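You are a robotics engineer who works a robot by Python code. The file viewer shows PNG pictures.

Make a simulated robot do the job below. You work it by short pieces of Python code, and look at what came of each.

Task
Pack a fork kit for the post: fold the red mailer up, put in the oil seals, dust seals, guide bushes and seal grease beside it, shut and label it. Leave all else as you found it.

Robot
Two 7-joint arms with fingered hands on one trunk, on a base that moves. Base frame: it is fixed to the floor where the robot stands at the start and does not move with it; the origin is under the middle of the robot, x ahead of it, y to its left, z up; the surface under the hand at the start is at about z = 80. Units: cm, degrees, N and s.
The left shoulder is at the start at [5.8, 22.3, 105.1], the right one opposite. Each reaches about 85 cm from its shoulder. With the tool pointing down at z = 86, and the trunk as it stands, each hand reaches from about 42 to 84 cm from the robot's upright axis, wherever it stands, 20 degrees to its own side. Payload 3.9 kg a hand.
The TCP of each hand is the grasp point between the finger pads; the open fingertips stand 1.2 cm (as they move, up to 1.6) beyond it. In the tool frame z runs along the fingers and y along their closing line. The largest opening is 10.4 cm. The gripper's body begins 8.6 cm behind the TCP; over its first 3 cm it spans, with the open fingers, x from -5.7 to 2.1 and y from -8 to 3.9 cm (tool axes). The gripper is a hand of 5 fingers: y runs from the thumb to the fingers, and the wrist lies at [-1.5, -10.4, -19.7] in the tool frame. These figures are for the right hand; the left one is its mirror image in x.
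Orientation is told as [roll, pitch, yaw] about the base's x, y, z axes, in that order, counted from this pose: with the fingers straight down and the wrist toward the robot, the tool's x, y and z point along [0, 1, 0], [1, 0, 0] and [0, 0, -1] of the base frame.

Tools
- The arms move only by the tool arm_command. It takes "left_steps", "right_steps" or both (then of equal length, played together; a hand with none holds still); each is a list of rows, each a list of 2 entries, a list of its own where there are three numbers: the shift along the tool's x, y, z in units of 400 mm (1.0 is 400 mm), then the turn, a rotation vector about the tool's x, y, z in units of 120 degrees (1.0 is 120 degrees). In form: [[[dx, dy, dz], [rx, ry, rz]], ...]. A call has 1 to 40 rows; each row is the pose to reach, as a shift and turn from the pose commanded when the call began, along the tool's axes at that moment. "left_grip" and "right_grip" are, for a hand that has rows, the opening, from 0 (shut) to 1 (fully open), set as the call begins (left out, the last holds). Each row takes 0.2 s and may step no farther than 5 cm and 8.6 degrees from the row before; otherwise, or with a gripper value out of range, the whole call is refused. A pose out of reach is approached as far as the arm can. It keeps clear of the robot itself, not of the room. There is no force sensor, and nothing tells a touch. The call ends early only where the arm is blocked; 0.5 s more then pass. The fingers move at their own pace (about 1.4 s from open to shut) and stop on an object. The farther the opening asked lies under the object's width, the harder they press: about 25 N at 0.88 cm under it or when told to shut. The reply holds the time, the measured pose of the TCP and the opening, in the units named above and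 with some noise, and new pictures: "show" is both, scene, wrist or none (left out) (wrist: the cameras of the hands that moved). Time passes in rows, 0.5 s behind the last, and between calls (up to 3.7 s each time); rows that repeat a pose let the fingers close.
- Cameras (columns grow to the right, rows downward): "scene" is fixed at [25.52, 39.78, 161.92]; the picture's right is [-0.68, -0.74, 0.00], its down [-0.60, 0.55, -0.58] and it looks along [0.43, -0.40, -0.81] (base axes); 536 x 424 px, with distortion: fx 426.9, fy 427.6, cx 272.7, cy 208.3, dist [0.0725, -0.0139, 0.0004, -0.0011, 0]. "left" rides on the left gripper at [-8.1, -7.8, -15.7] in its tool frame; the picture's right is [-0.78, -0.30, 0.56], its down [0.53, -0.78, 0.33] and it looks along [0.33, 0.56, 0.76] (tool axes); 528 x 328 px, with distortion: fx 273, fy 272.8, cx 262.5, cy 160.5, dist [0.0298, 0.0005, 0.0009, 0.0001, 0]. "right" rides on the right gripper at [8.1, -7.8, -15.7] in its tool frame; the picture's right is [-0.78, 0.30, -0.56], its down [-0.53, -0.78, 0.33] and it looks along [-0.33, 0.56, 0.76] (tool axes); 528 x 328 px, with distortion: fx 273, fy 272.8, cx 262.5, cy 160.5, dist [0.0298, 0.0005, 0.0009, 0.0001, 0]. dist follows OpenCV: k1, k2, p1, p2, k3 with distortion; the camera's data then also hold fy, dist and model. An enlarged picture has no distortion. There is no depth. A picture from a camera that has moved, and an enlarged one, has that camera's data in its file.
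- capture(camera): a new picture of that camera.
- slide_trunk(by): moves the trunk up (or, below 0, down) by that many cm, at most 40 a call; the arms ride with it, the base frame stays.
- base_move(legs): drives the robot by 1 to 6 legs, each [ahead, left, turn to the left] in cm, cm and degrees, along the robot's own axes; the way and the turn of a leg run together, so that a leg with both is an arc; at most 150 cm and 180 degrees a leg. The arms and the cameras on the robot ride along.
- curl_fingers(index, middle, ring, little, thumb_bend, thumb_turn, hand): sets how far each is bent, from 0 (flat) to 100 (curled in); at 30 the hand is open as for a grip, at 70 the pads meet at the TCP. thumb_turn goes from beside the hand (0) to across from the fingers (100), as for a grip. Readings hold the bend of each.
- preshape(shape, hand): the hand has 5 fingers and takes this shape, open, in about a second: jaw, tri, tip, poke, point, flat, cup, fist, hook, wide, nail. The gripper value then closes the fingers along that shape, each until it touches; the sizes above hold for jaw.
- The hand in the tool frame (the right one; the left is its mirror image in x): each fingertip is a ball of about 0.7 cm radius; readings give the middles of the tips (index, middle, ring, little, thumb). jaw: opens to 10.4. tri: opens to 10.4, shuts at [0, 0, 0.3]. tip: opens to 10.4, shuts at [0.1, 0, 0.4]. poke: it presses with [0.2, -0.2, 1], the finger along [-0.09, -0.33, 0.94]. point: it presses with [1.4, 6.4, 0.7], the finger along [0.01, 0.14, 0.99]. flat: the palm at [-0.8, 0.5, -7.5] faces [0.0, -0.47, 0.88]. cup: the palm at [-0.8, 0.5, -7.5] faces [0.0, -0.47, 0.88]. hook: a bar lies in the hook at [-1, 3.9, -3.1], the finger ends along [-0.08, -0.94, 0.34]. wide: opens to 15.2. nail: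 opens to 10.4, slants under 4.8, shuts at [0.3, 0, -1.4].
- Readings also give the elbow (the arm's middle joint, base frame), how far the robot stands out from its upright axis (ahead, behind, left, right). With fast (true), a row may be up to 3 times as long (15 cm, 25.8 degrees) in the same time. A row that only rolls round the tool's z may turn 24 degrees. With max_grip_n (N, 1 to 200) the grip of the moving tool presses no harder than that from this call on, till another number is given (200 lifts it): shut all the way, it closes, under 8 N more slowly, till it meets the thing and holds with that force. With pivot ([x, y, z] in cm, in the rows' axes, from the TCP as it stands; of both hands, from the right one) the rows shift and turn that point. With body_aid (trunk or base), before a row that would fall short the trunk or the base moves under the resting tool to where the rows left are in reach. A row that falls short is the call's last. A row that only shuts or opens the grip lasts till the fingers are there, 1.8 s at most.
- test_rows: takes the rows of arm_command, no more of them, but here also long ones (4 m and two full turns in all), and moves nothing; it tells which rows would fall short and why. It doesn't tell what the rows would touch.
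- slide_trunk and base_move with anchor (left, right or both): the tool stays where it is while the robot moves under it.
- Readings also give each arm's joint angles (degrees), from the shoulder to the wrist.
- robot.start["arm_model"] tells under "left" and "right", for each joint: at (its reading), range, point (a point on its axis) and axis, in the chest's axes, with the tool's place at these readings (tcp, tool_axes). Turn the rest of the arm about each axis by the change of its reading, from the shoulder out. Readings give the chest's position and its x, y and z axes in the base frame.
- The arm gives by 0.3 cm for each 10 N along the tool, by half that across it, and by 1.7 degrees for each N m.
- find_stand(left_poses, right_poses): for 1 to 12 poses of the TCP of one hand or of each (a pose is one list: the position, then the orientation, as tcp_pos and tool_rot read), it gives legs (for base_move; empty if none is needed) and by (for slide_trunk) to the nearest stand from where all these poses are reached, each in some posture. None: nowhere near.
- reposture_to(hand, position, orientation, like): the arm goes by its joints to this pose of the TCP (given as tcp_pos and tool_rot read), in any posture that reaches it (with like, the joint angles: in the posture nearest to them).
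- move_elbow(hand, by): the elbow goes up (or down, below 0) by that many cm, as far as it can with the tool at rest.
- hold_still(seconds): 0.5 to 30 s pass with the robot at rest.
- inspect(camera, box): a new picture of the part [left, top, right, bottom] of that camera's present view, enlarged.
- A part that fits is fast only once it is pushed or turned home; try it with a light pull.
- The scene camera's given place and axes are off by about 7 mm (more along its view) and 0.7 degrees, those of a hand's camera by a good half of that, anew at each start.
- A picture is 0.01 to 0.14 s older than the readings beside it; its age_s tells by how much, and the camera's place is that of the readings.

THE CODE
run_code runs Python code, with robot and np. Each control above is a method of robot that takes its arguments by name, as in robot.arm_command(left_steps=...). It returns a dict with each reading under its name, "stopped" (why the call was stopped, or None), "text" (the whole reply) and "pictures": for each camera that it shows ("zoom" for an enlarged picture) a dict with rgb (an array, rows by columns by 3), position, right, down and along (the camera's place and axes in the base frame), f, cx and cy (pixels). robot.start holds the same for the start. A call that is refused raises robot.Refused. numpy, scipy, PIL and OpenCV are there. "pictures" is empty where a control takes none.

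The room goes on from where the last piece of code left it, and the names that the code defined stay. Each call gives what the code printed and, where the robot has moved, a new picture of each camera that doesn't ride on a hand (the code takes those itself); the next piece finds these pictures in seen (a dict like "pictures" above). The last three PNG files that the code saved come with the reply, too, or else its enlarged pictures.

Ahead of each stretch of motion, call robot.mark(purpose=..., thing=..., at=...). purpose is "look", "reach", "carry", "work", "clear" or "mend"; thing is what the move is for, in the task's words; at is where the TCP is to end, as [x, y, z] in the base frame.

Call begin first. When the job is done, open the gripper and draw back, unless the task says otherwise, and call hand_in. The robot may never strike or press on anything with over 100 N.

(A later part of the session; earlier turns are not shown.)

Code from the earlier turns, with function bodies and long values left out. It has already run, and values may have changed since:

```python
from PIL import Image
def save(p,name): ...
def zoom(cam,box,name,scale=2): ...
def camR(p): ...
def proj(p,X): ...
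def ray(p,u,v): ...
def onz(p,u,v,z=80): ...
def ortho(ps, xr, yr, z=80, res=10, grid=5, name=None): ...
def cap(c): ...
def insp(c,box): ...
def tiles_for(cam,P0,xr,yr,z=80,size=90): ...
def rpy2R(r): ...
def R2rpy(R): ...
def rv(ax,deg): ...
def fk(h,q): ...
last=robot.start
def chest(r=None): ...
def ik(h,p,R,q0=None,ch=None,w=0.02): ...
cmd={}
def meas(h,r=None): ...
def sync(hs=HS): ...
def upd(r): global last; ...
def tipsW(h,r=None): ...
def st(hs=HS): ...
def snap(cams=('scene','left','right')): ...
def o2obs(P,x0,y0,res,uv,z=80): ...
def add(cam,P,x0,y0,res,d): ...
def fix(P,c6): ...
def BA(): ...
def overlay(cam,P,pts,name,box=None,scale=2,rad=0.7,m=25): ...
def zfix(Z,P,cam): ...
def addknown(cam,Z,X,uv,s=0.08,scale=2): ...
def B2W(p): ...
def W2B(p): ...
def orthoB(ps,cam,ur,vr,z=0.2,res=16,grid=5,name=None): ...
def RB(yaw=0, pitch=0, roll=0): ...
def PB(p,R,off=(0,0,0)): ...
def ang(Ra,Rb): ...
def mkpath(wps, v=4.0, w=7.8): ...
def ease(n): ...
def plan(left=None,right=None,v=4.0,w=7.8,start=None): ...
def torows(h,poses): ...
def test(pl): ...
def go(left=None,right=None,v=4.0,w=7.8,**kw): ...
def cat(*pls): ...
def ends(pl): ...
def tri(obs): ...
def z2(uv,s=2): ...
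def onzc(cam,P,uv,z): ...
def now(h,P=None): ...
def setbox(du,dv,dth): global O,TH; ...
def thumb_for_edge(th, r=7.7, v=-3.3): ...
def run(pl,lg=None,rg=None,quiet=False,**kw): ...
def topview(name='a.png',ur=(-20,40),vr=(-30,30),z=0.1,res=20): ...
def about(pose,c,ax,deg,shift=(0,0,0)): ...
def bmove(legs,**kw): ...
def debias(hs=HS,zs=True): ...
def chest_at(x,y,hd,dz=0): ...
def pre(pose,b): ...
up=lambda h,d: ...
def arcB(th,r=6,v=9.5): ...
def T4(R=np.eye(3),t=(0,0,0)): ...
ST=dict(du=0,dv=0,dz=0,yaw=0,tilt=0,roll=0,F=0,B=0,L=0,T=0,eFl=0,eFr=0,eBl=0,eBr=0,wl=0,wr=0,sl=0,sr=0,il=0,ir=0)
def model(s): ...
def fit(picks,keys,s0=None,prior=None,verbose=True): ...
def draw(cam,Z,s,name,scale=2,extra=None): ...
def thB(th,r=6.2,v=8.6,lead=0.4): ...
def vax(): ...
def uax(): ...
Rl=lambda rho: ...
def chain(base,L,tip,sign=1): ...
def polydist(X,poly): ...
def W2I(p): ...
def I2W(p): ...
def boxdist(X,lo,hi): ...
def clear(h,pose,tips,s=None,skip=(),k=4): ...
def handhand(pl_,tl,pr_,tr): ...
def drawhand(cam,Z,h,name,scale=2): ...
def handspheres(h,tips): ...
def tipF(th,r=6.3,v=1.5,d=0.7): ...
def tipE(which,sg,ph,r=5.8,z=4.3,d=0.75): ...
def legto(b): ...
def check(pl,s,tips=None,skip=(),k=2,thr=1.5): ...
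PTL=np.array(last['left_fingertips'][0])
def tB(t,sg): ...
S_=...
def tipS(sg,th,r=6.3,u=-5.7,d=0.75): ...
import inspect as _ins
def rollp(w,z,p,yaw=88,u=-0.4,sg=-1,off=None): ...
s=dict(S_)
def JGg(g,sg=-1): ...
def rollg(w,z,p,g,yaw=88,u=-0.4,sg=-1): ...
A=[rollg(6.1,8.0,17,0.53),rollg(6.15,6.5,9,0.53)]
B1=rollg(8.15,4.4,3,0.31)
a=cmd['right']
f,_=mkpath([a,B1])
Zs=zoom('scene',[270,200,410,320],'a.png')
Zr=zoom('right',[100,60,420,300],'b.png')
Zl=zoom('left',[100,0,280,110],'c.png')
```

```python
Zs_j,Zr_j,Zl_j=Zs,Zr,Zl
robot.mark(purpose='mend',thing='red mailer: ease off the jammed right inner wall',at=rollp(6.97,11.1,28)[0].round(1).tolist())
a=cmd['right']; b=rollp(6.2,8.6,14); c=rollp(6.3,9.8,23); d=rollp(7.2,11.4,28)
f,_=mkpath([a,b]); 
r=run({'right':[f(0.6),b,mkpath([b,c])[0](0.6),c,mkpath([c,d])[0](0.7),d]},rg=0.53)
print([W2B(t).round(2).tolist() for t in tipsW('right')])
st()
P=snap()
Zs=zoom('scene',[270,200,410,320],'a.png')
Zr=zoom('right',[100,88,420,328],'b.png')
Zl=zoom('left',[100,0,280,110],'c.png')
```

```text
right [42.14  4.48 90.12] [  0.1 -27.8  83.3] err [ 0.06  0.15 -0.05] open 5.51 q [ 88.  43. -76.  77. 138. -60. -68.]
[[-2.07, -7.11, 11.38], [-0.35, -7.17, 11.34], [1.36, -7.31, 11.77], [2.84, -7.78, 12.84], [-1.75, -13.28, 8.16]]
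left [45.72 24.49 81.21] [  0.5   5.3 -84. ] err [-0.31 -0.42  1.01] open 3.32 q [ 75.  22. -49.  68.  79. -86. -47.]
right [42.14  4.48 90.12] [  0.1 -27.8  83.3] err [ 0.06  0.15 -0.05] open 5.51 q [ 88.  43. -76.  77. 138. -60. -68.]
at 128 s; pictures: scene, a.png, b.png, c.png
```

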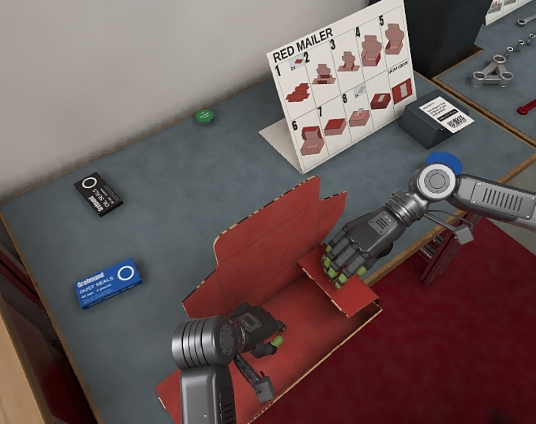

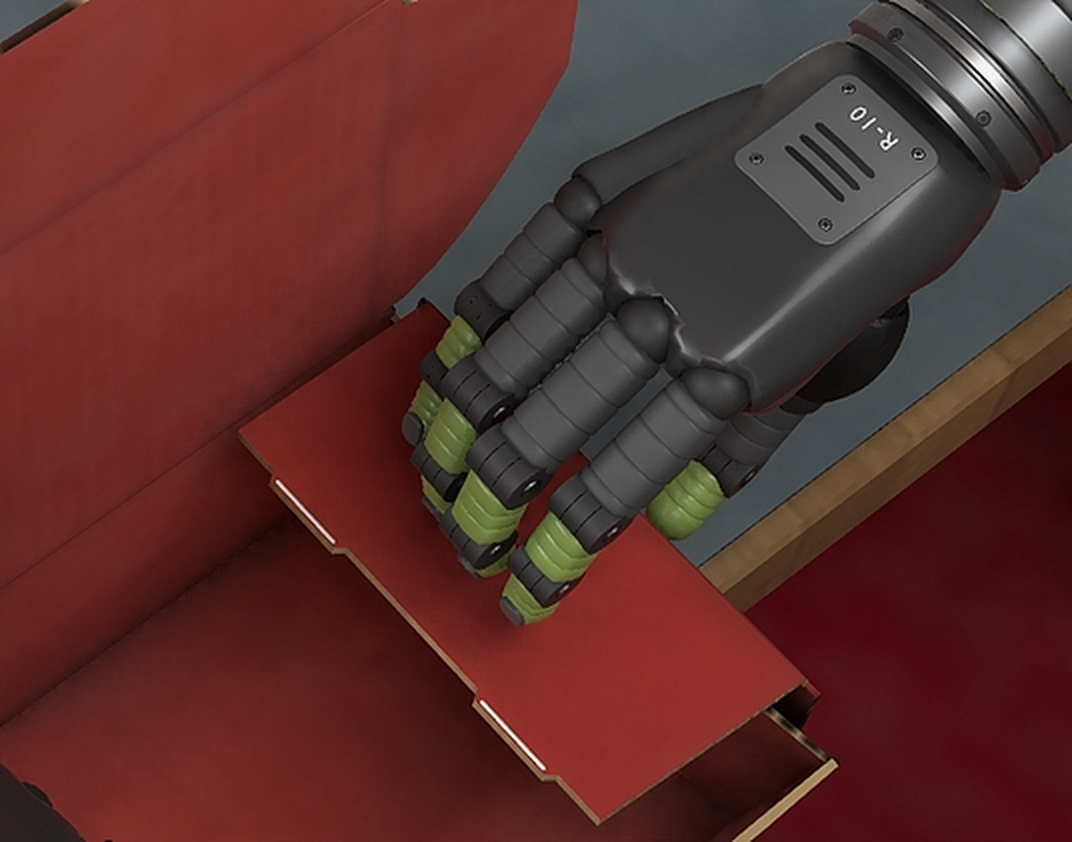

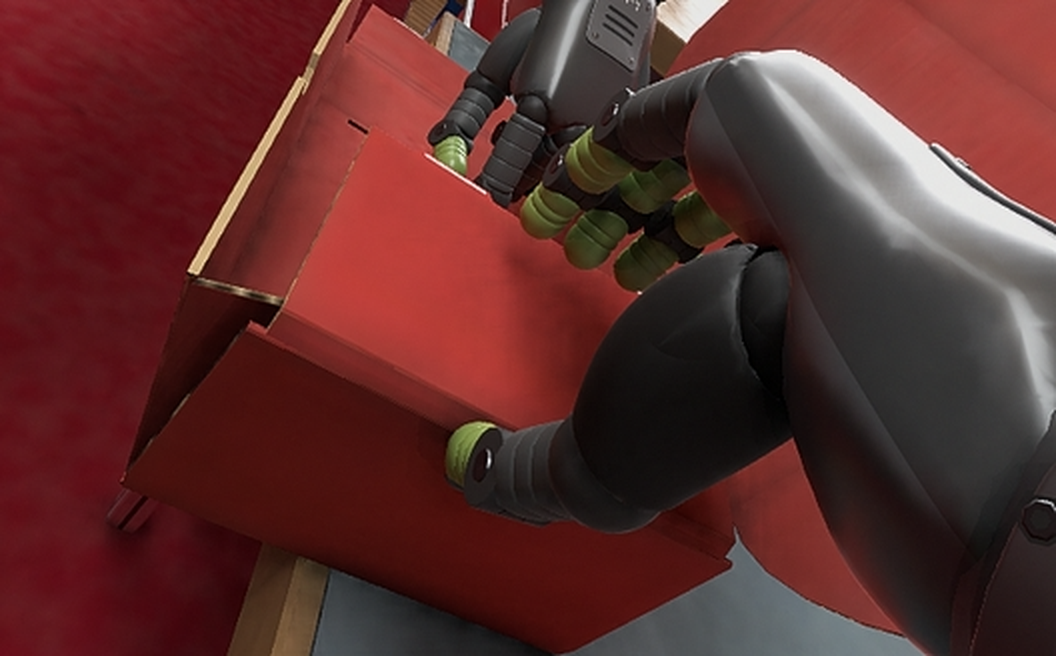

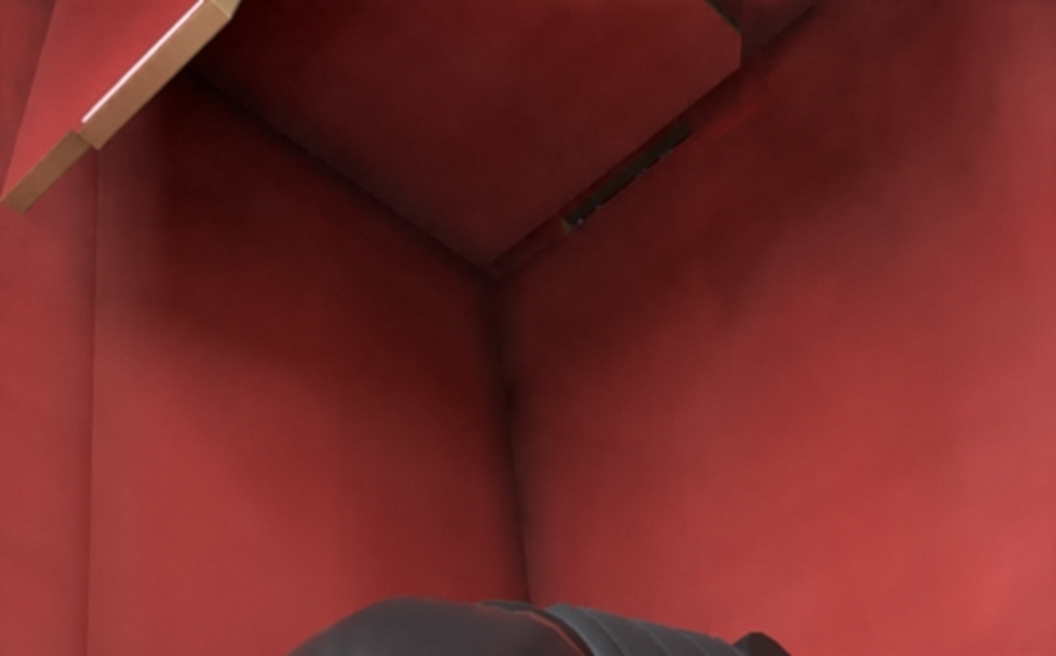

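```python
src=_ins.getsource(model).replace("M2=M1@T4(rv([1,0,0],sg*s['i'+sd]/2),[0,7.8*sg,0]); M3=M2@T4(rv([1,0,0],sg*s['i'+sd]/2),[0,0.65*sg,0])",
 "k_=s.get('k'+sd,0); M2=M1@T4(rv([1,0,0],sg*(s['i'+sd]/2+k_)),[0,7.8*sg,0]); M3=M2@T4(rv([1,0,0],sg*(s['i'+sd]/2-k_)),[0,0.65*sg,0])")
exec(src); MODEL_SRC=src
ST.update(kl=0,kr=0); S_.update(kl=0,kr=0)
s0=dict(S_); s0.update(sr=86,ir=85)
picks=[('scene',Zs,{('ir',1):(598,822),('ir',2):(238,433),('ir',0):(806,679),('sr',1):(820,693),('sr',2):(421,299),('F',3):(835,762)}),
('right',Zr,{('ir',1):(368,128),('ir',0):(281,306),('sr',1):(250,323),('sr',0):(122,484),('sr',2):(731,564),('F',3):(190,273)}),
('left',Zl,{('ir',2):(10,205),('eBr',1):(738,65)})]
s=fit(picks,['du','dv','yaw','sr','ir','kr','F','eBr'],s0)
draw('scene',Zs,s,'a.png'); draw('right',Zr,s,'b.png'); draw('left',Zl,s,'c.png'); s_now=s
```

```text
{'du': -0.11, 'dv': 0.04, 'yaw': 0.23, 'sr': 85.77, 'ir': 87.39, 'kr': -28.74, 'F': 77.7, 'eBr': 97.9} rms 0.089 max 0.21
at 128 s; pictures: a.png, b.png, c.png
```

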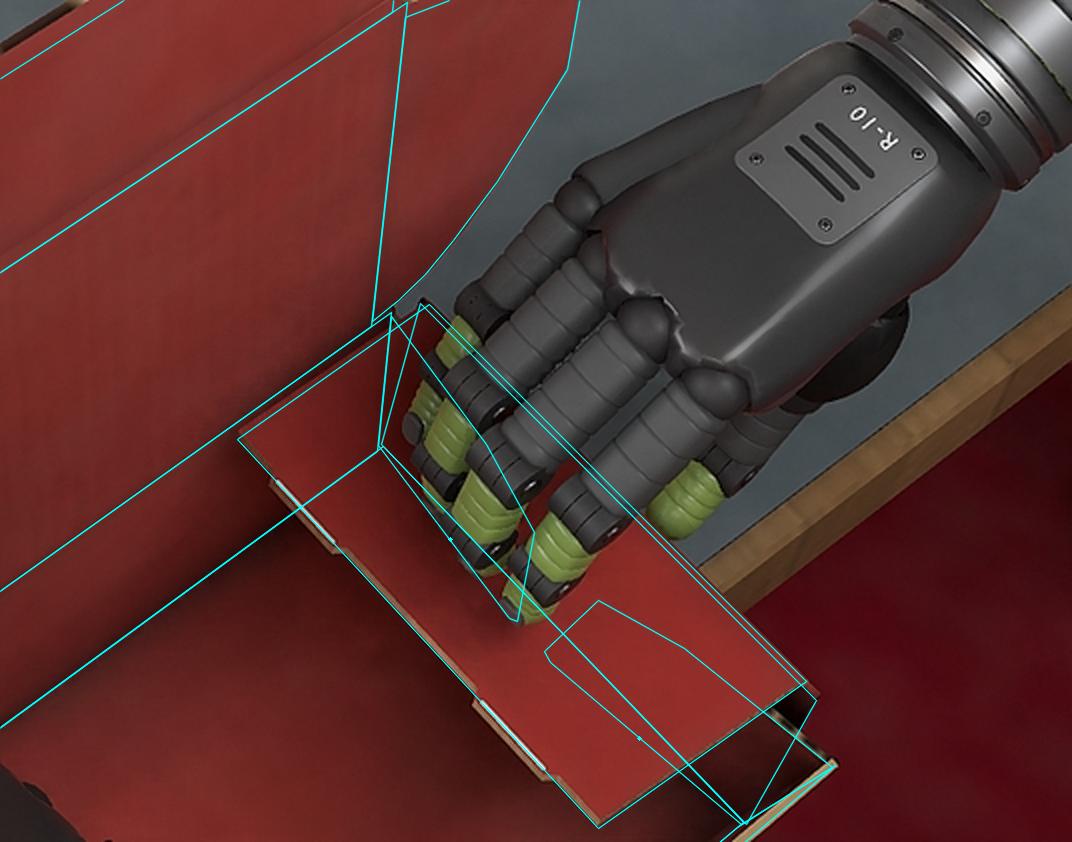

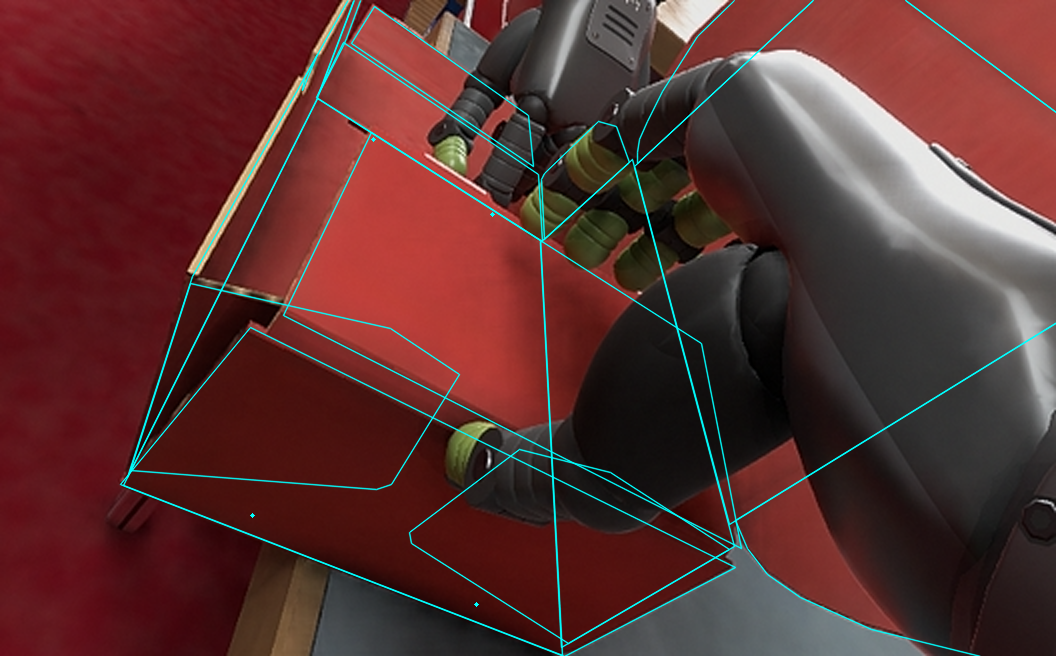

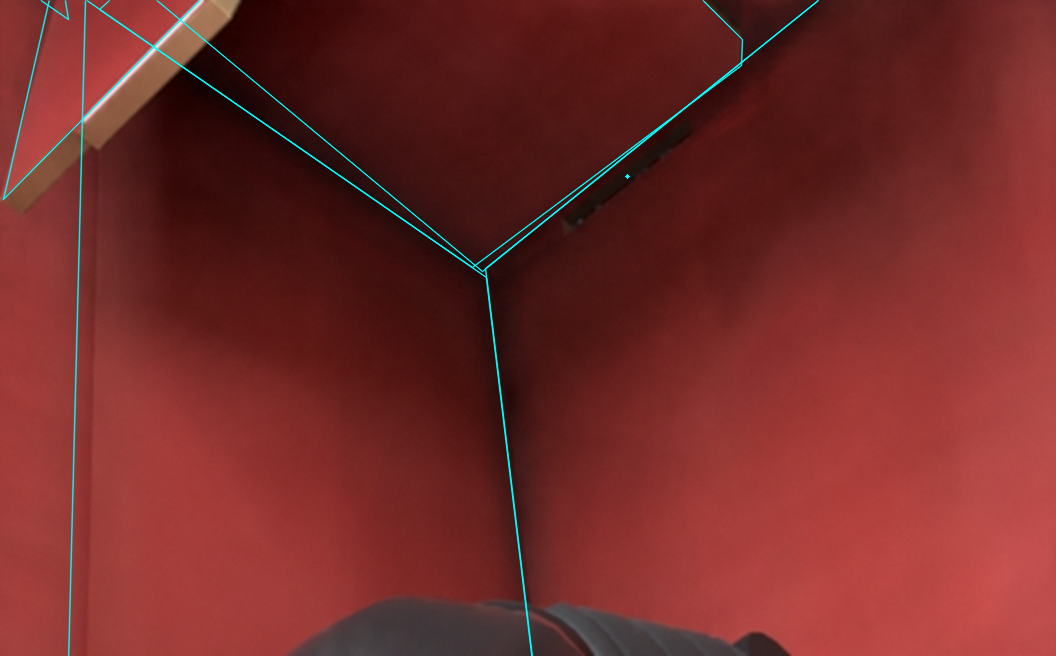

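```python
setbox(s_now['du'],s_now['dv'],s_now['yaw'])
for k in ['sr','ir','kr','F','eBr']: S_[k]=s_now[k]
print(last['left_fingertips'],last['left_bend'])
tl=[list(PTL)]+last['left_fingertips'][1:]
def Lp(p,yaw,pitch,roll=0): return PB(p,RB(yaw,pitch,roll),PTL)
wl=[Lp([0.9,3.3,4.0],-79,-8),Lp([-2.0,3.0,9.5],-70,-7),Lp([-7.5,1.5,11.3],-52,0),Lp([-11.3,-1.0,9.5],-36,12),Lp([-11.0,-2.6,6.6],-28,20),Lp([-8.55,-3,6.4],-25,22)]
pl=plan(left=wl,v=3.2,w=7)
print(len(pl['left'])); t=test(pl)
sm=dict(S_)
check(pl,sm,tips={'left':tl},thr=1.5)
```

```text
box [44.38 14.65 80.  ] -4.164751055123759
[[-0.69, 6.64, -0.14], [0.9, -0.93, -5.63], [2.49, -1.1, -6.18], [3.96, -1.18, -6.49], [-2.42, 3.32, -3.09]] [25.0, 99.0, 99.0, 99.0, 100.0, 81.0]
12
every row is in reach
left fingertips at the last pose, as now bent (base frame): [[34.8, 12.4, 86.0], [27.7, 18.4, 88.2], [28.2, 20.0, 88.6], [28.7, 21.4, 88.9], [30.2, 13.0, 87.4]]
0 [('l', {'base:index3': 0.3, 'table:index3': 0.5})]
9 [('l', {'F:index3': 1.1})]
10 [('l', {'F:index3': 0.3})]
11 [('l', {'F:index2': -0.6})]
at 128 s; pictures: scene
```

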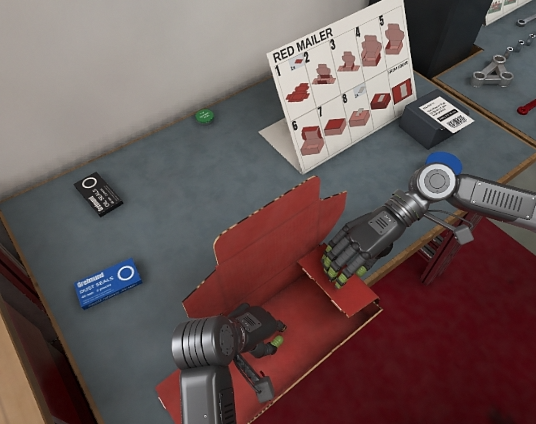

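```python
e=rollp(6.35,8.5,19)
robot.mark(purpose='work',thing='red mailer: pin the right inner wall level',at=e[0].round(1).tolist())
r=run(plan(right=[rollp(6.4,9.9,24),e],v=1.3,w=4))
print([W2B(t).round(2).tolist() for t in tipsW('right')])
ez=meas('right')[0][2]-cmd['right'][0][2]; print('ez',ez)
if ez<0.7:
    cmd['left']=(cmd['left'][0]+np.array([-0.4,-0.25,0]),cmd['left'][1])
    robot.mark(purpose='reach',thing='red mailer: outside of the front wall',at=wl[4][0].round(1).tolist())
    r=run(plan(left=wl[:5],v=3.2,w=7))
    print([W2B(t).round(2).tolist() for t in tipsW('left')],last['left_fingertips'][0])
st()
P=snap()
Zs=zoom('scene',[250,200,420,370],'a.png')
Zr=zoom('right',[60,60,420,328],'b.png')
Image.fromarray(np.asarray(P['left']['rgb']).astype('uint8')).resize((1056,656),Image.LANCZOS).save('c.png')
```

```text
right [42.02  5.05 87.75] [  0.2 -18.8  83.9] err [-0.04 -0.02 -0.05] open 5.36 q [ 91.  40. -80.  77. 130. -60. -63.]
[[-2.18, -6.44, 8.5], [-0.46, -6.49, 8.46], [1.25, -6.55, 8.89], [2.75, -6.83, 10.01], [-1.77, -12.97, 6.42]]
ez -0.050319817215779494
left [27.99 17.13 83.6 ] [  0.4 -20.2 -33. ] err [-0.11  0.13 -0.26] open 3.03 q [ 48.  31. -54. 138.  17. -82.  44.]
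[[-12.02, -2.09, 5.5], [-18.58, 3.39, 8.57], [-18.13, 4.95, 9.04], [-17.58, 6.33, 9.31], [-15.91, -1.85, 7.63]] [-0.78, 5.89, 0.14]
left [27.99 17.13 83.6 ] [  0.4 -20.2 -33. ] err [-0.11  0.13 -0.26] open 3.03 q [ 48.  31. -54. 138.  17. -82.  44.]
right [42.08  4.97 87.78] [  0.2 -19.   83.8] err [ 0.02 -0.1  -0.02] open 5.6 q [ 91.  40. -80.  77. 130. -60. -63.]
at 132 s; pictures: scene, a.png, b.png, c.png
```

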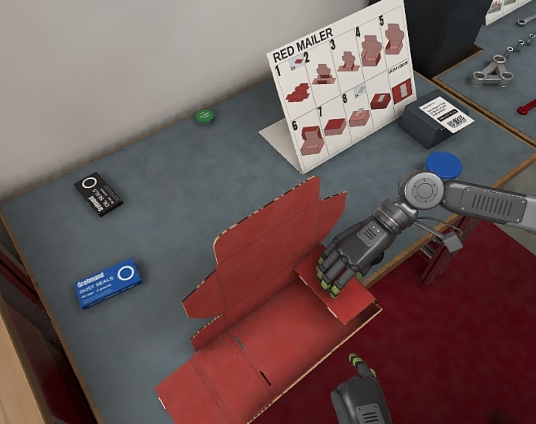

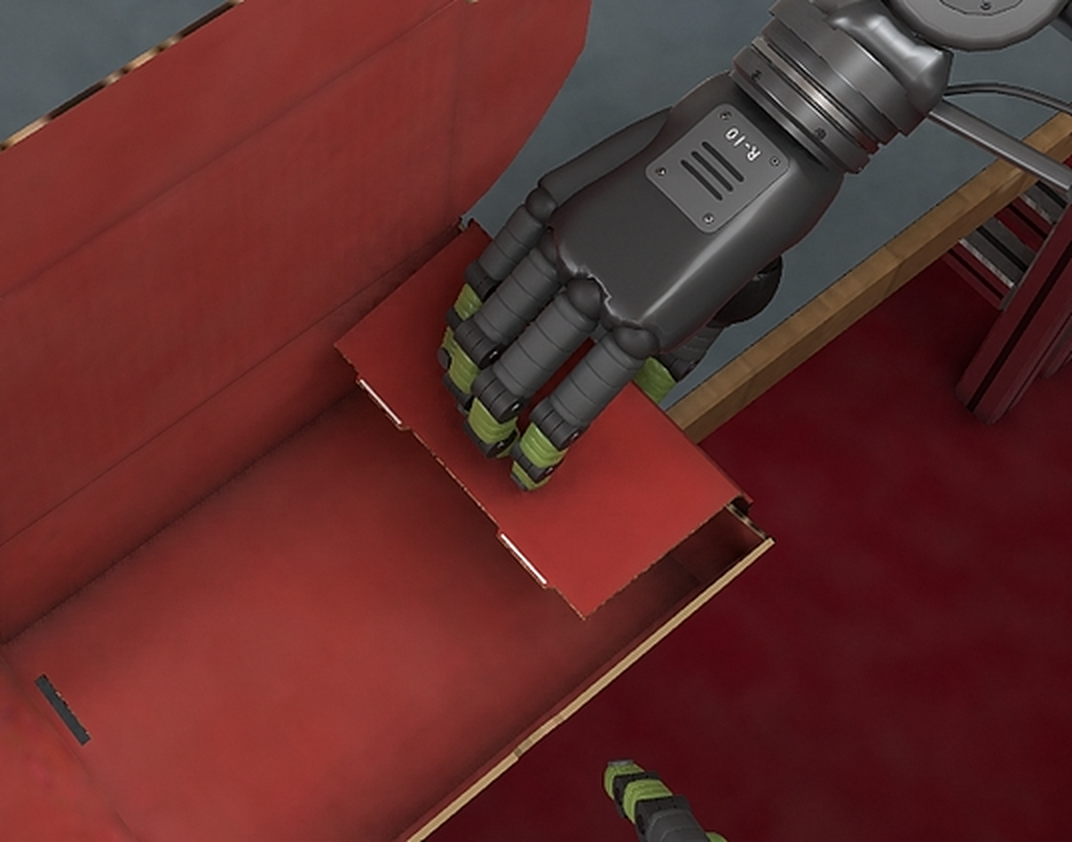

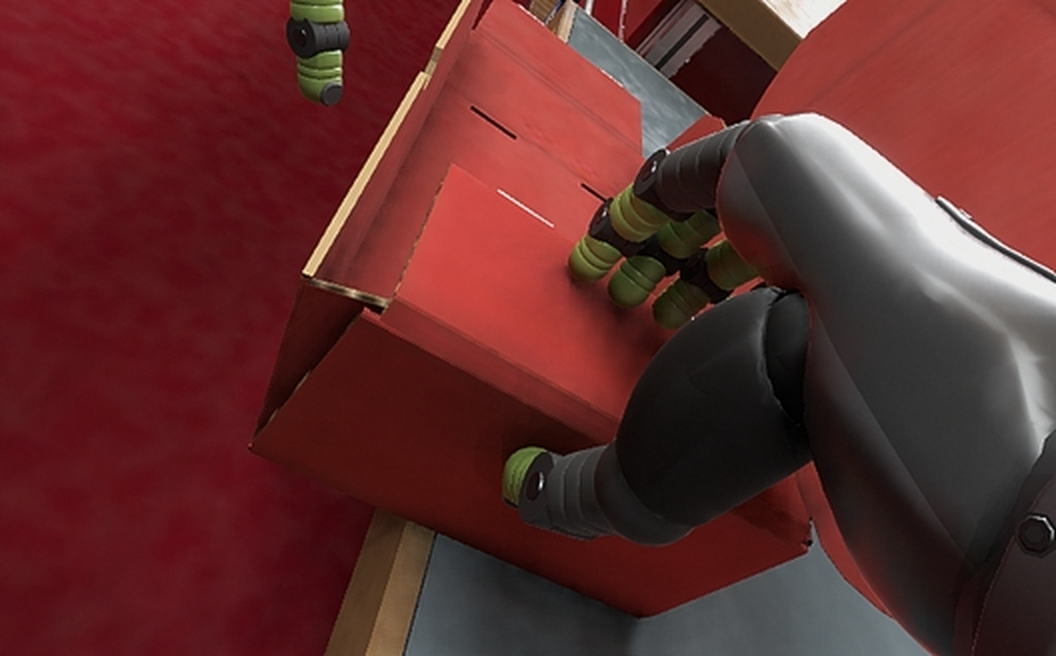

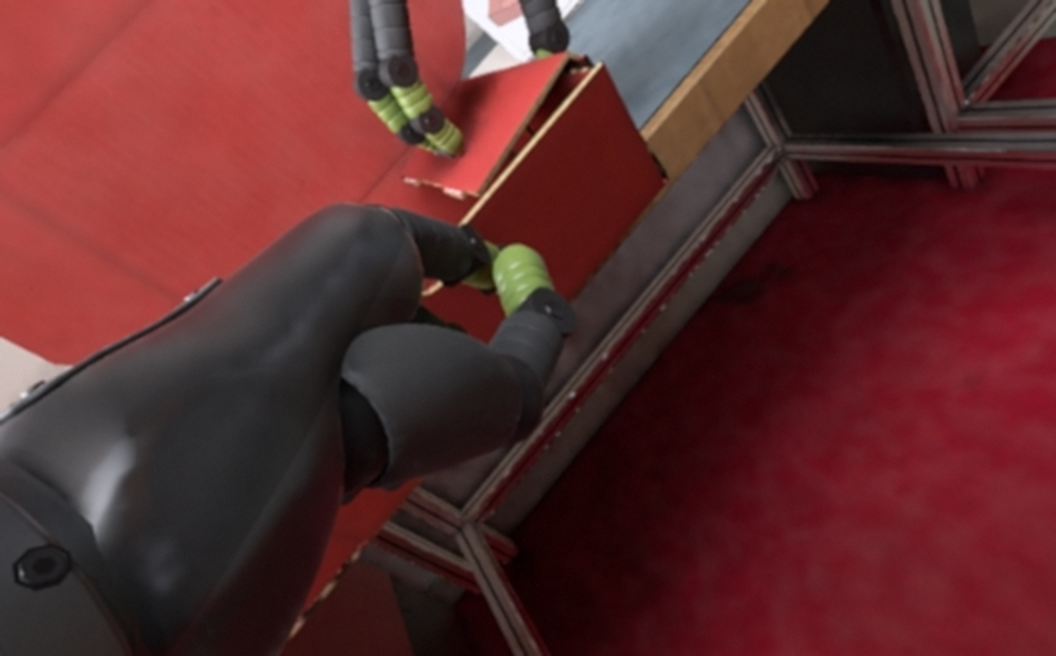

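```python
PTL2=np.array(last['left_fingertips'][0])
debias(['left'])
def Lp(p,yaw,pitch,roll=0): return PB(p,RB(yaw,pitch,roll),PTL2)
e=Lp([-8.5,-3,6.3],-26,23)
robot.mark(purpose='work',thing='red mailer: hold the front wall upright',at=e[0].round(1).tolist())
r=run(plan(left=[Lp([-10.2,-2.8,6.2],-27,22),e],v=0.9,w=4))
print([W2B(t).round(2).tolist() for t in tipsW('left')][0],last['left_fingertips'][0])
st()
P=snap()
Zs=zoom('scene',[250,200,420,370],'a.png')
Zr=zoom('right',[60,60,420,328],'b.png')
Zl=zoom('left',[170,0,370,140],'c.png')
s=dict(S_); s.update(sr=89,ir=97,F=89,kr=-25)
draw('scene',Zs,s,'a.png'); draw('right',Zr,s,'b.png'); draw('left',Zl,s,'c.png')
```

```text
debias left [-0.08  0.19 -0.22]
left [31.39 15.81 84.23] [  0.3 -22.9 -31. ] err [0.05 0.11 0.1 ] open 2.97 q [ 50.  28. -54. 132.  14. -79.  44.]
[-8.59, -2.96, 6.16] [-0.82, 5.73, 0.32]
left [31.39 15.81 84.23] [  0.3 -22.9 -31. ] err [0.05 0.11 0.1 ] open 2.97 q [ 50.  28. -54. 132.  14. -79.  44.]
right [42.1   4.97 87.74] [  0.2 -19.   83.8] err [ 0.04 -0.1  -0.06] open 5.52 q [ 91.  40. -80.  77. 130. -60. -63.]
at 134 s; pictures: scene, a.png, b.png, c.png
```

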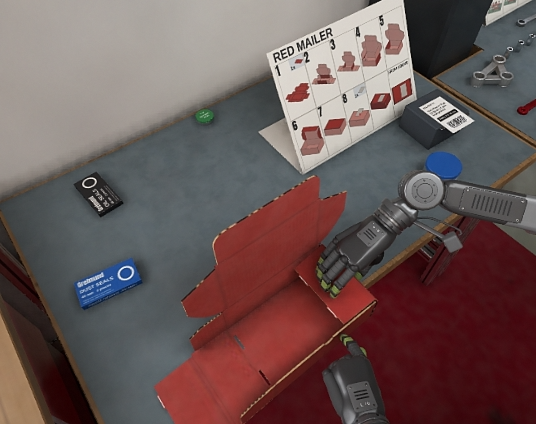

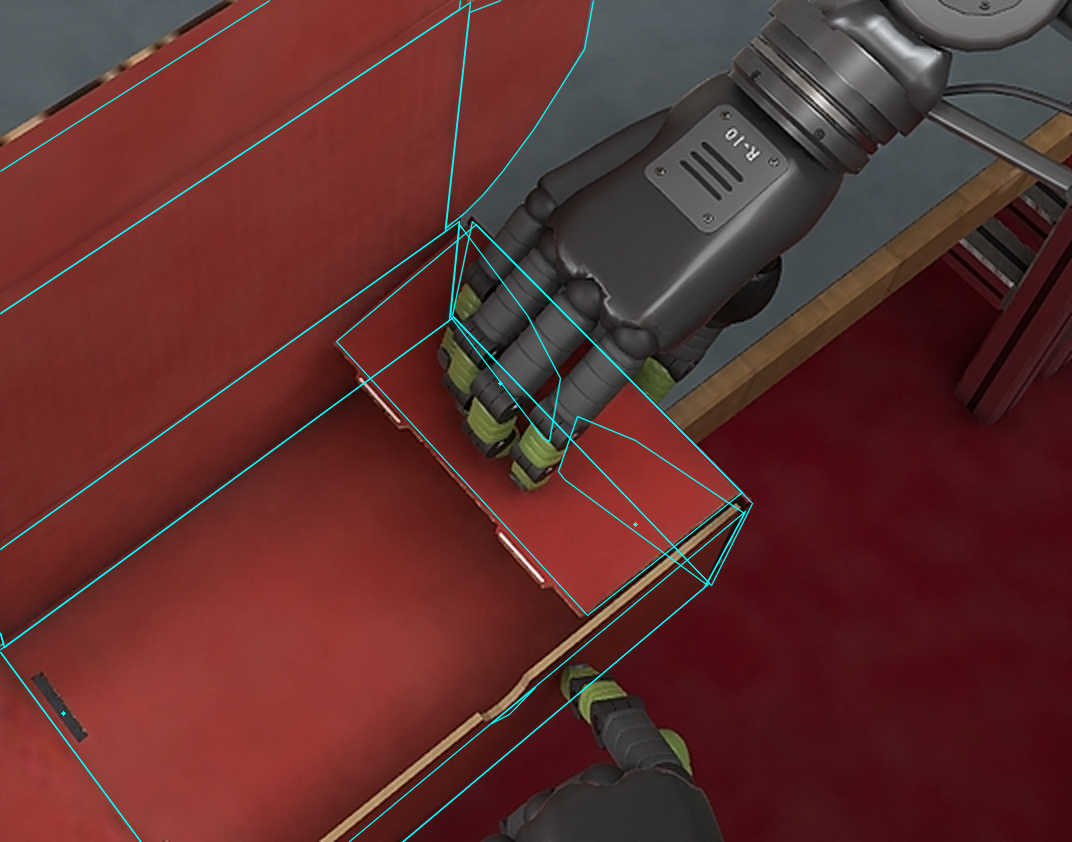

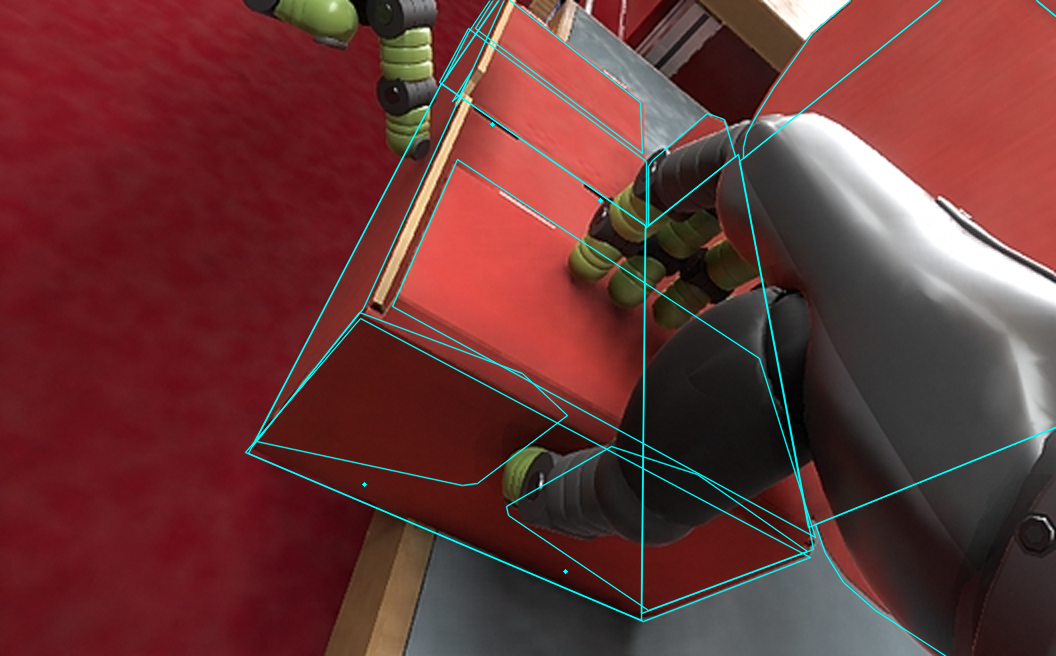

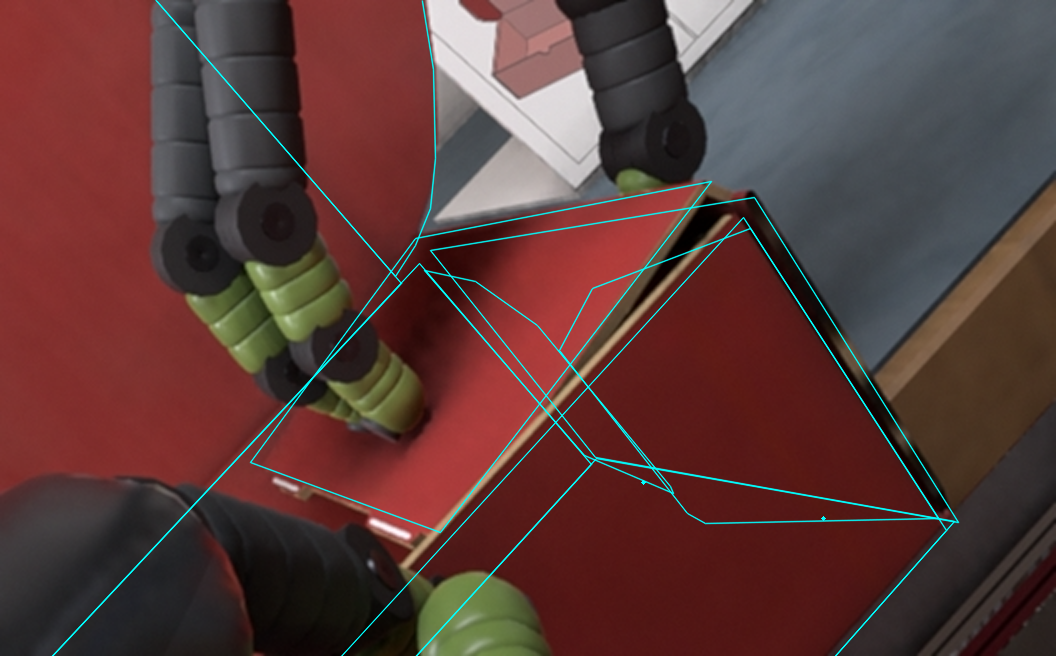

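```python
def lag(h): return meas(h)[0]-cmd[h][0]
def showtips(h): print([W2B(t).round(2).tolist() for t in tipsW(h)], 'open',last[h+'_opening'])
steps=[(0.53,[rollg(6.15,7.6,15,0.53),rollg(6.1,6.9,11,0.53)]),(0.42,[rollg(6.95,5.4,5,0.42)])]
robot.mark(purpose='work',thing='red mailer: roll the right inner wall down',at=steps[-1][1][-1][0].round(1).tolist())
for gg,w_ in steps:
    f,_=mkpath([cmd['right']]+w_)
    r=run({'right':[f(0.4),f(0.75),f(1.0)]},rg=gg,max_grip_n=15)
    showtips('right')
    if lag('right')[2]>0.5 or r.get('stopped'): print('HALT'); break
st()
P=snap()
Zs=zoom('scene',[270,220,410,350],'a.png')
Zr=zoom('right',[60,60,420,328],'b.png')
Zl=zoom('left',[170,0,370,140],'c.png')
```

```text
right [42.06  5.21 86.57] [ -0.1 -11.2  83.9] err [-0.01 -0.06 -0.06] open 5.56 q [ 96.  38. -86.  77. 126. -60. -58.]
[[-2.15, -6.2, 6.88], [-0.43, -6.11, 6.89], [1.28, -6.27, 7.28], [2.78, -6.4, 8.43], [-1.79, -13.04, 5.66]] open 5.56
right [41.91  4.92 85.6 ] [ 0.  -4.9 83.8] err [-0.16 -0.06  0.05] open 4.42 q [ 98.  36. -89.  77. 121. -62. -54.]
[[-2.22, -6.92, 5.46], [-0.61, -6.77, 5.45], [1.15, -7.28, 5.76], [2.7, -7.31, 6.99], [-1.88, -12.66, 5.06]] open 4.42
left [31.37 15.82 84.23] [  0.2 -23.1 -31.1] err [0.03 0.12 0.1 ] open 2.98 q [ 50.  28. -55. 132.  14. -79.  44.]
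right [41.91  4.92 85.6 ] [ 0.  -4.9 83.8] err [-0.16 -0.06  0.05] open 4.42 q [ 98.  36. -89.  77. 121. -62. -54.]
at 137 s; pictures: scene, a.png, b.png, c.png
```

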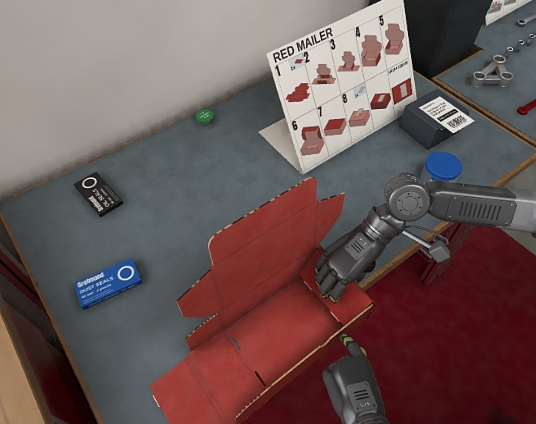

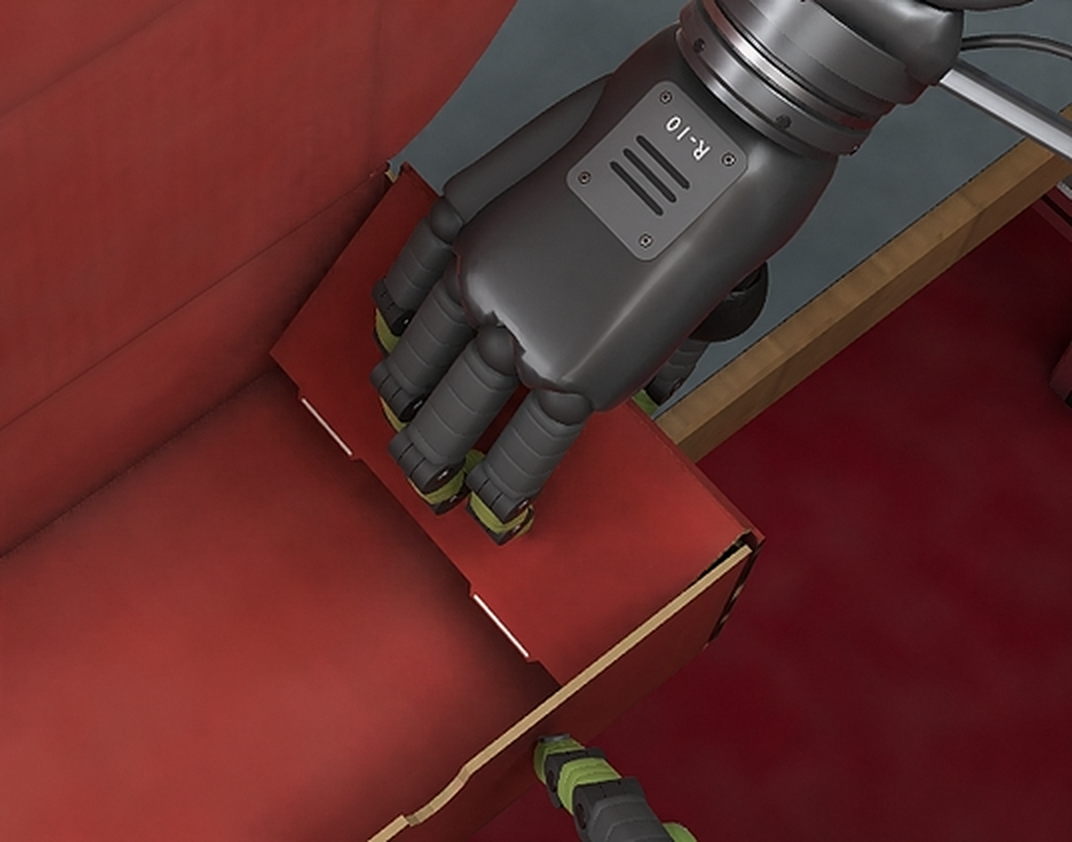

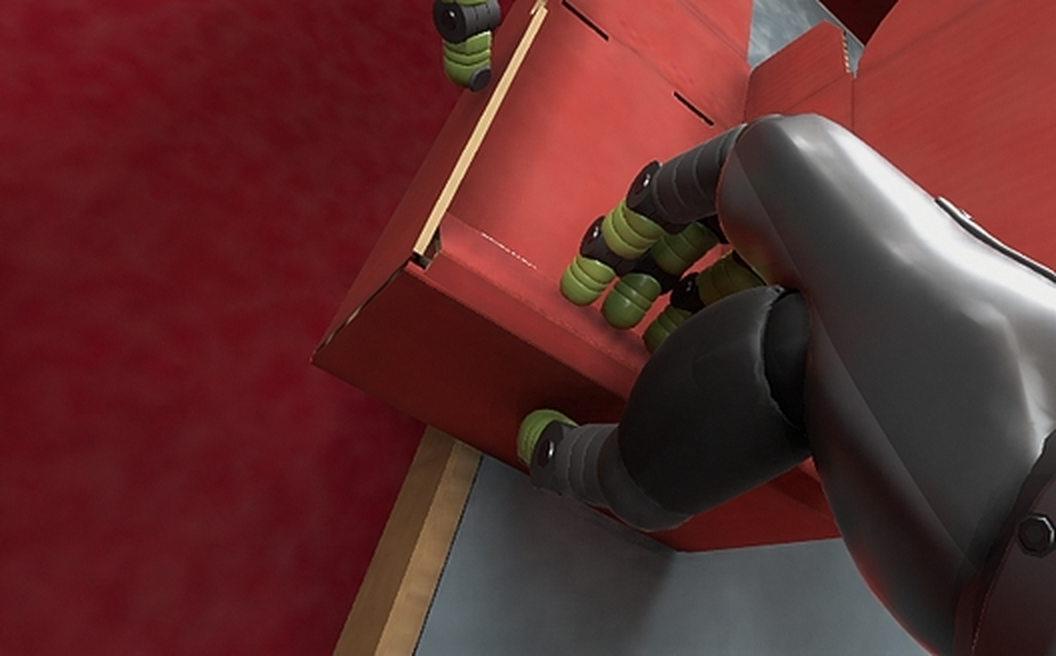

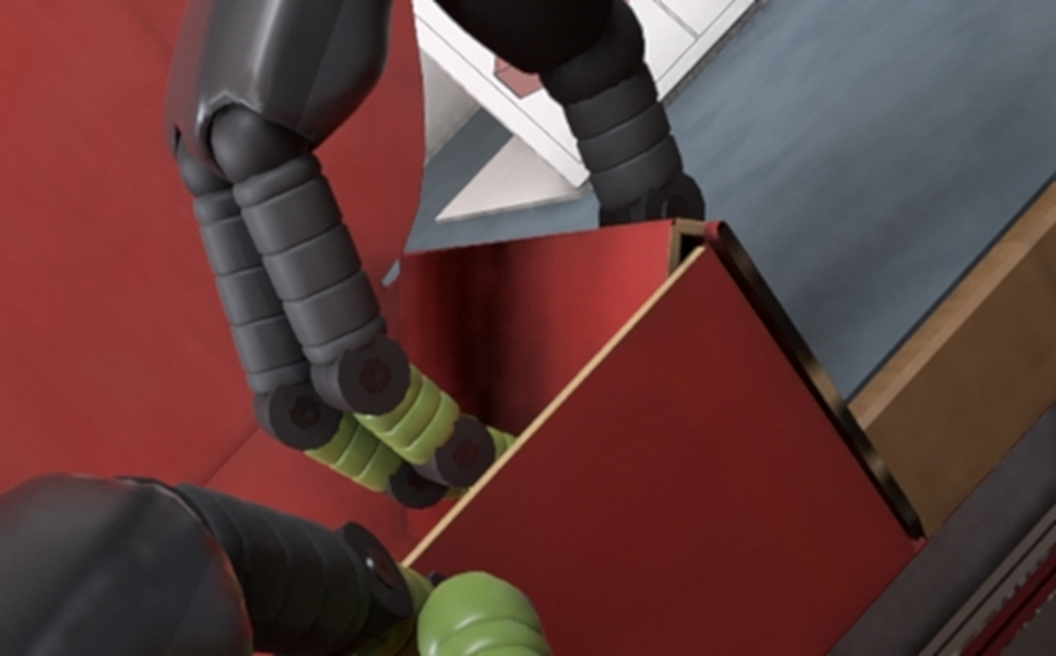

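```python
Zs2=zoom('scene',[140,160,400,424],'d.png')
s0=dict(S_); s0.update(sr=90,ir=135,F=91,kr=0)
picks=[('scene',Zs,{('ir',2):(270,352),('ir',0):(749,530),('sr',1):(764,541),('sr',2):(402,163),('F',3):(750,550),('sr',0):(708,647)}),
('right',Zr,{('ir',0):(440,240),('sr',1):(408,262),('sr',0):(311,361),('sr',3):(680,551),('F',3):(418,254)}),
('left',Zl,{('ir',0):(673,224),('sr',1):(720,224),('sr',0):(924,540),('F',3):(705,247)})]
s=fit(picks,['du','dv','yaw','sr','ir','kr','F'],s0)
draw('scene',Zs2,s,'a.png'); draw('right',Zr,s,'b.png'); draw('left',Zl,s,'c.png'); s_now=s
```

```text
{'du': 0.31, 'dv': 0.62, 'yaw': -1.23, 'sr': 89.28, 'ir': 136.41, 'kr': -31.39, 'F': 89.86} rms 0.079 max 0.23
at 137 s; pictures: a.png, b.png, c.png
```

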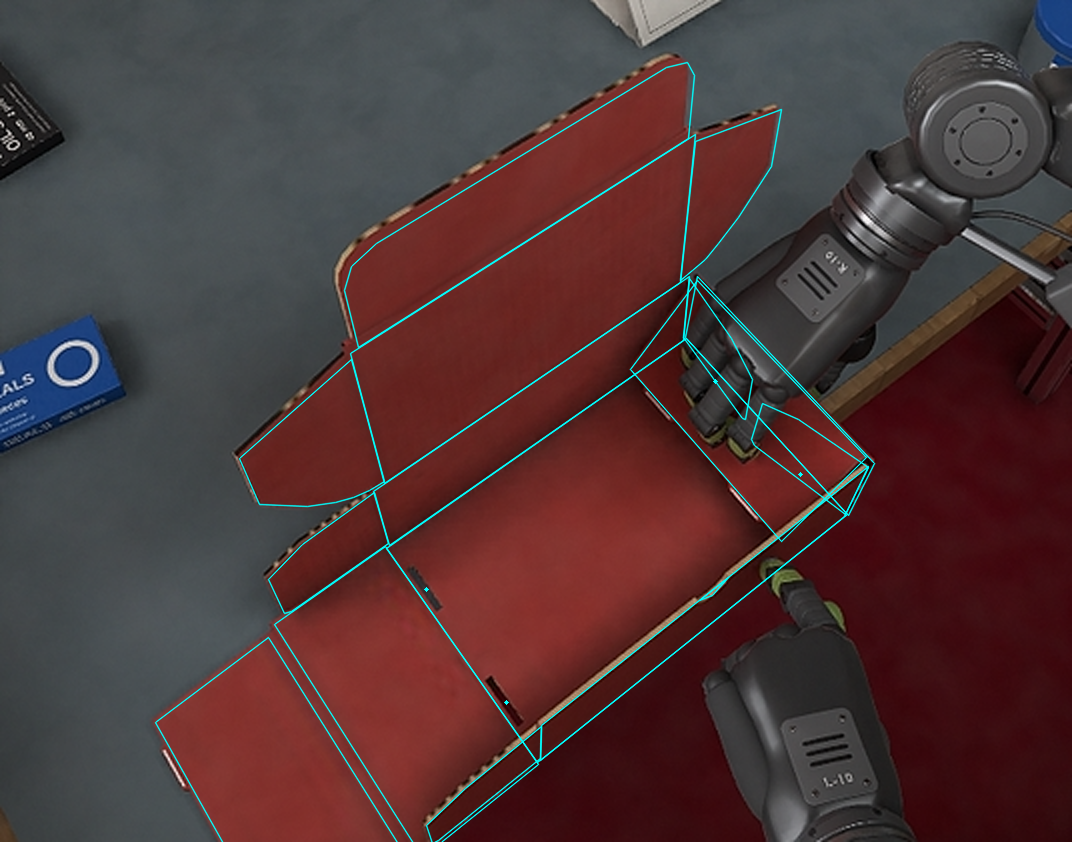

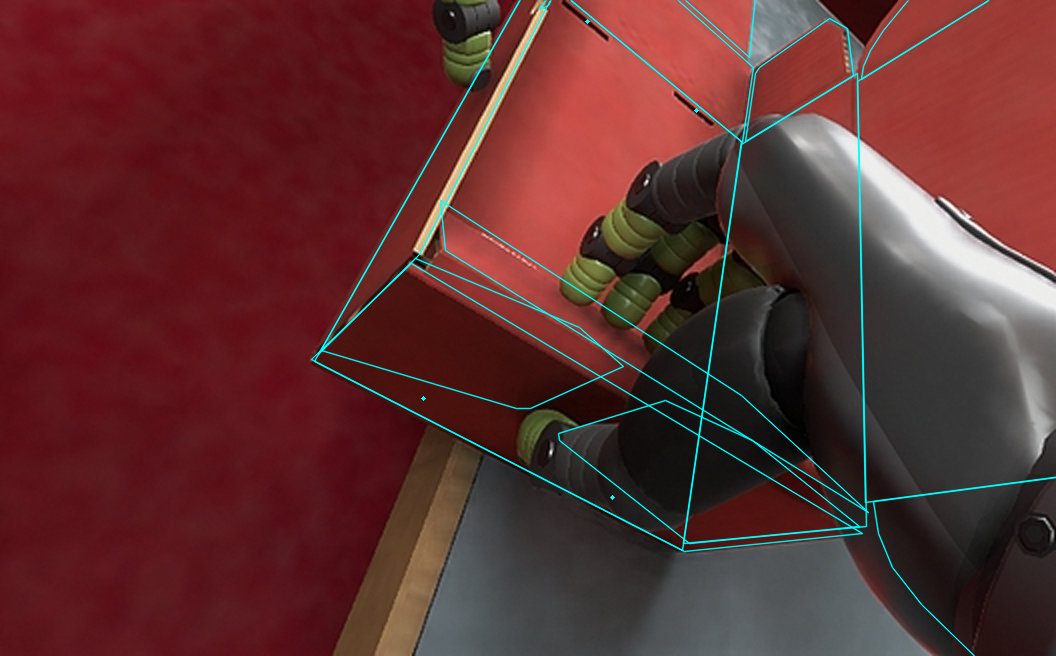

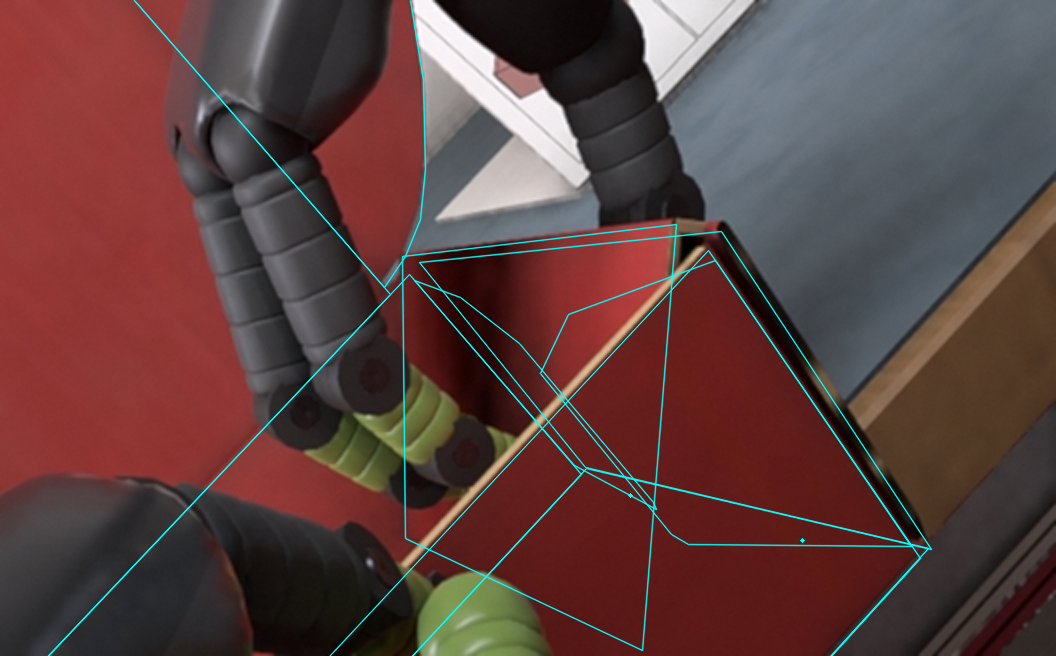

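```python
setbox(s_now['du'],s_now['dv'],s_now['yaw'])
for k in ['sr','ir','kr','F']: S_[k]=s_now[k]
showtips('right')
s3=rollg(9.15,4.2,1,0.24,yaw=89,u=-0.7)
R4=RB(89,0); s4=(B2W([-1.8,-11.75,4.1]),R4)
robot.mark(purpose='work',thing='red mailer: pinch the right inner wall home',at=s4[0].round(1).tolist())
for gg,w_,N in [(0.24,s3,15),(0.0,s4,22)]:
    f,_=mkpath([cmd['right'],w_])
    r=run({'right':[f(0.45),f(0.8),f(1.0)]+([f(1.0)] if gg==0 else [])},rg=gg,max_grip_n=N)
    showtips('right')
    if lag('right')[2]>0.5 or r.get('stopped'): print('HALT'); break
st()
P=snap()
Zs=zoom('scene',[290,240,390,340],'a.png')
Zr=zoom('right',[100,60,420,328],'b.png')
Zl=zoom('left',[190,0,370,140],'c.png')
```

```text
box [44.74 15.25 80.  ] -5.392940764022479
[[-2.37, -7.59, 5.46], [-0.76, -7.41, 5.45], [1.0, -7.89, 5.76], [2.55, -7.88, 6.99], [-1.9, -13.33, 5.06]] open 4.42
right [41.75  4.3  84.5 ] [ 0.1 -0.9 83.7] err [-0.12 -0.09 -0.07] open 2.32 q [ 99.  36. -91.  77. 119. -62. -52.]
[[-2.58, -9.66, 4.3], [-0.82, -9.54, 4.33], [0.87, -9.46, 4.49], [2.43, -9.49, 5.66], [-1.96, -12.08, 4.5]] open 2.32
right [41.92  3.81 84.37] [ 0.  -0.6 83.9] err [0.08 0.09 0.27] open 1.42 q [ 99.  36. -91.  77. 118. -63. -53.]
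[[-2.33, -10.41, 4.11], [-0.63, -10.34, 4.18], [1.03, -10.38, 4.45], [2.62, -10.42, 5.63], [-1.85, -12.25, 4.39]] open 1.42
left [31.24 16.02 84.03] [  0.1 -23.1 -30.9] err [-0.1   0.32 -0.1 ] open 3.0 q [ 50.  28. -55. 132.  14. -79.  44.]
right [41.92  3.81 84.37] [ 0.  -0.6 83.9] err [0.08 0.09 0.27] open 1.42 q [ 99.  36. -91.  77. 118. -63. -53.]
at 139 s; pictures: scene, a.png, b.png, c.png
```

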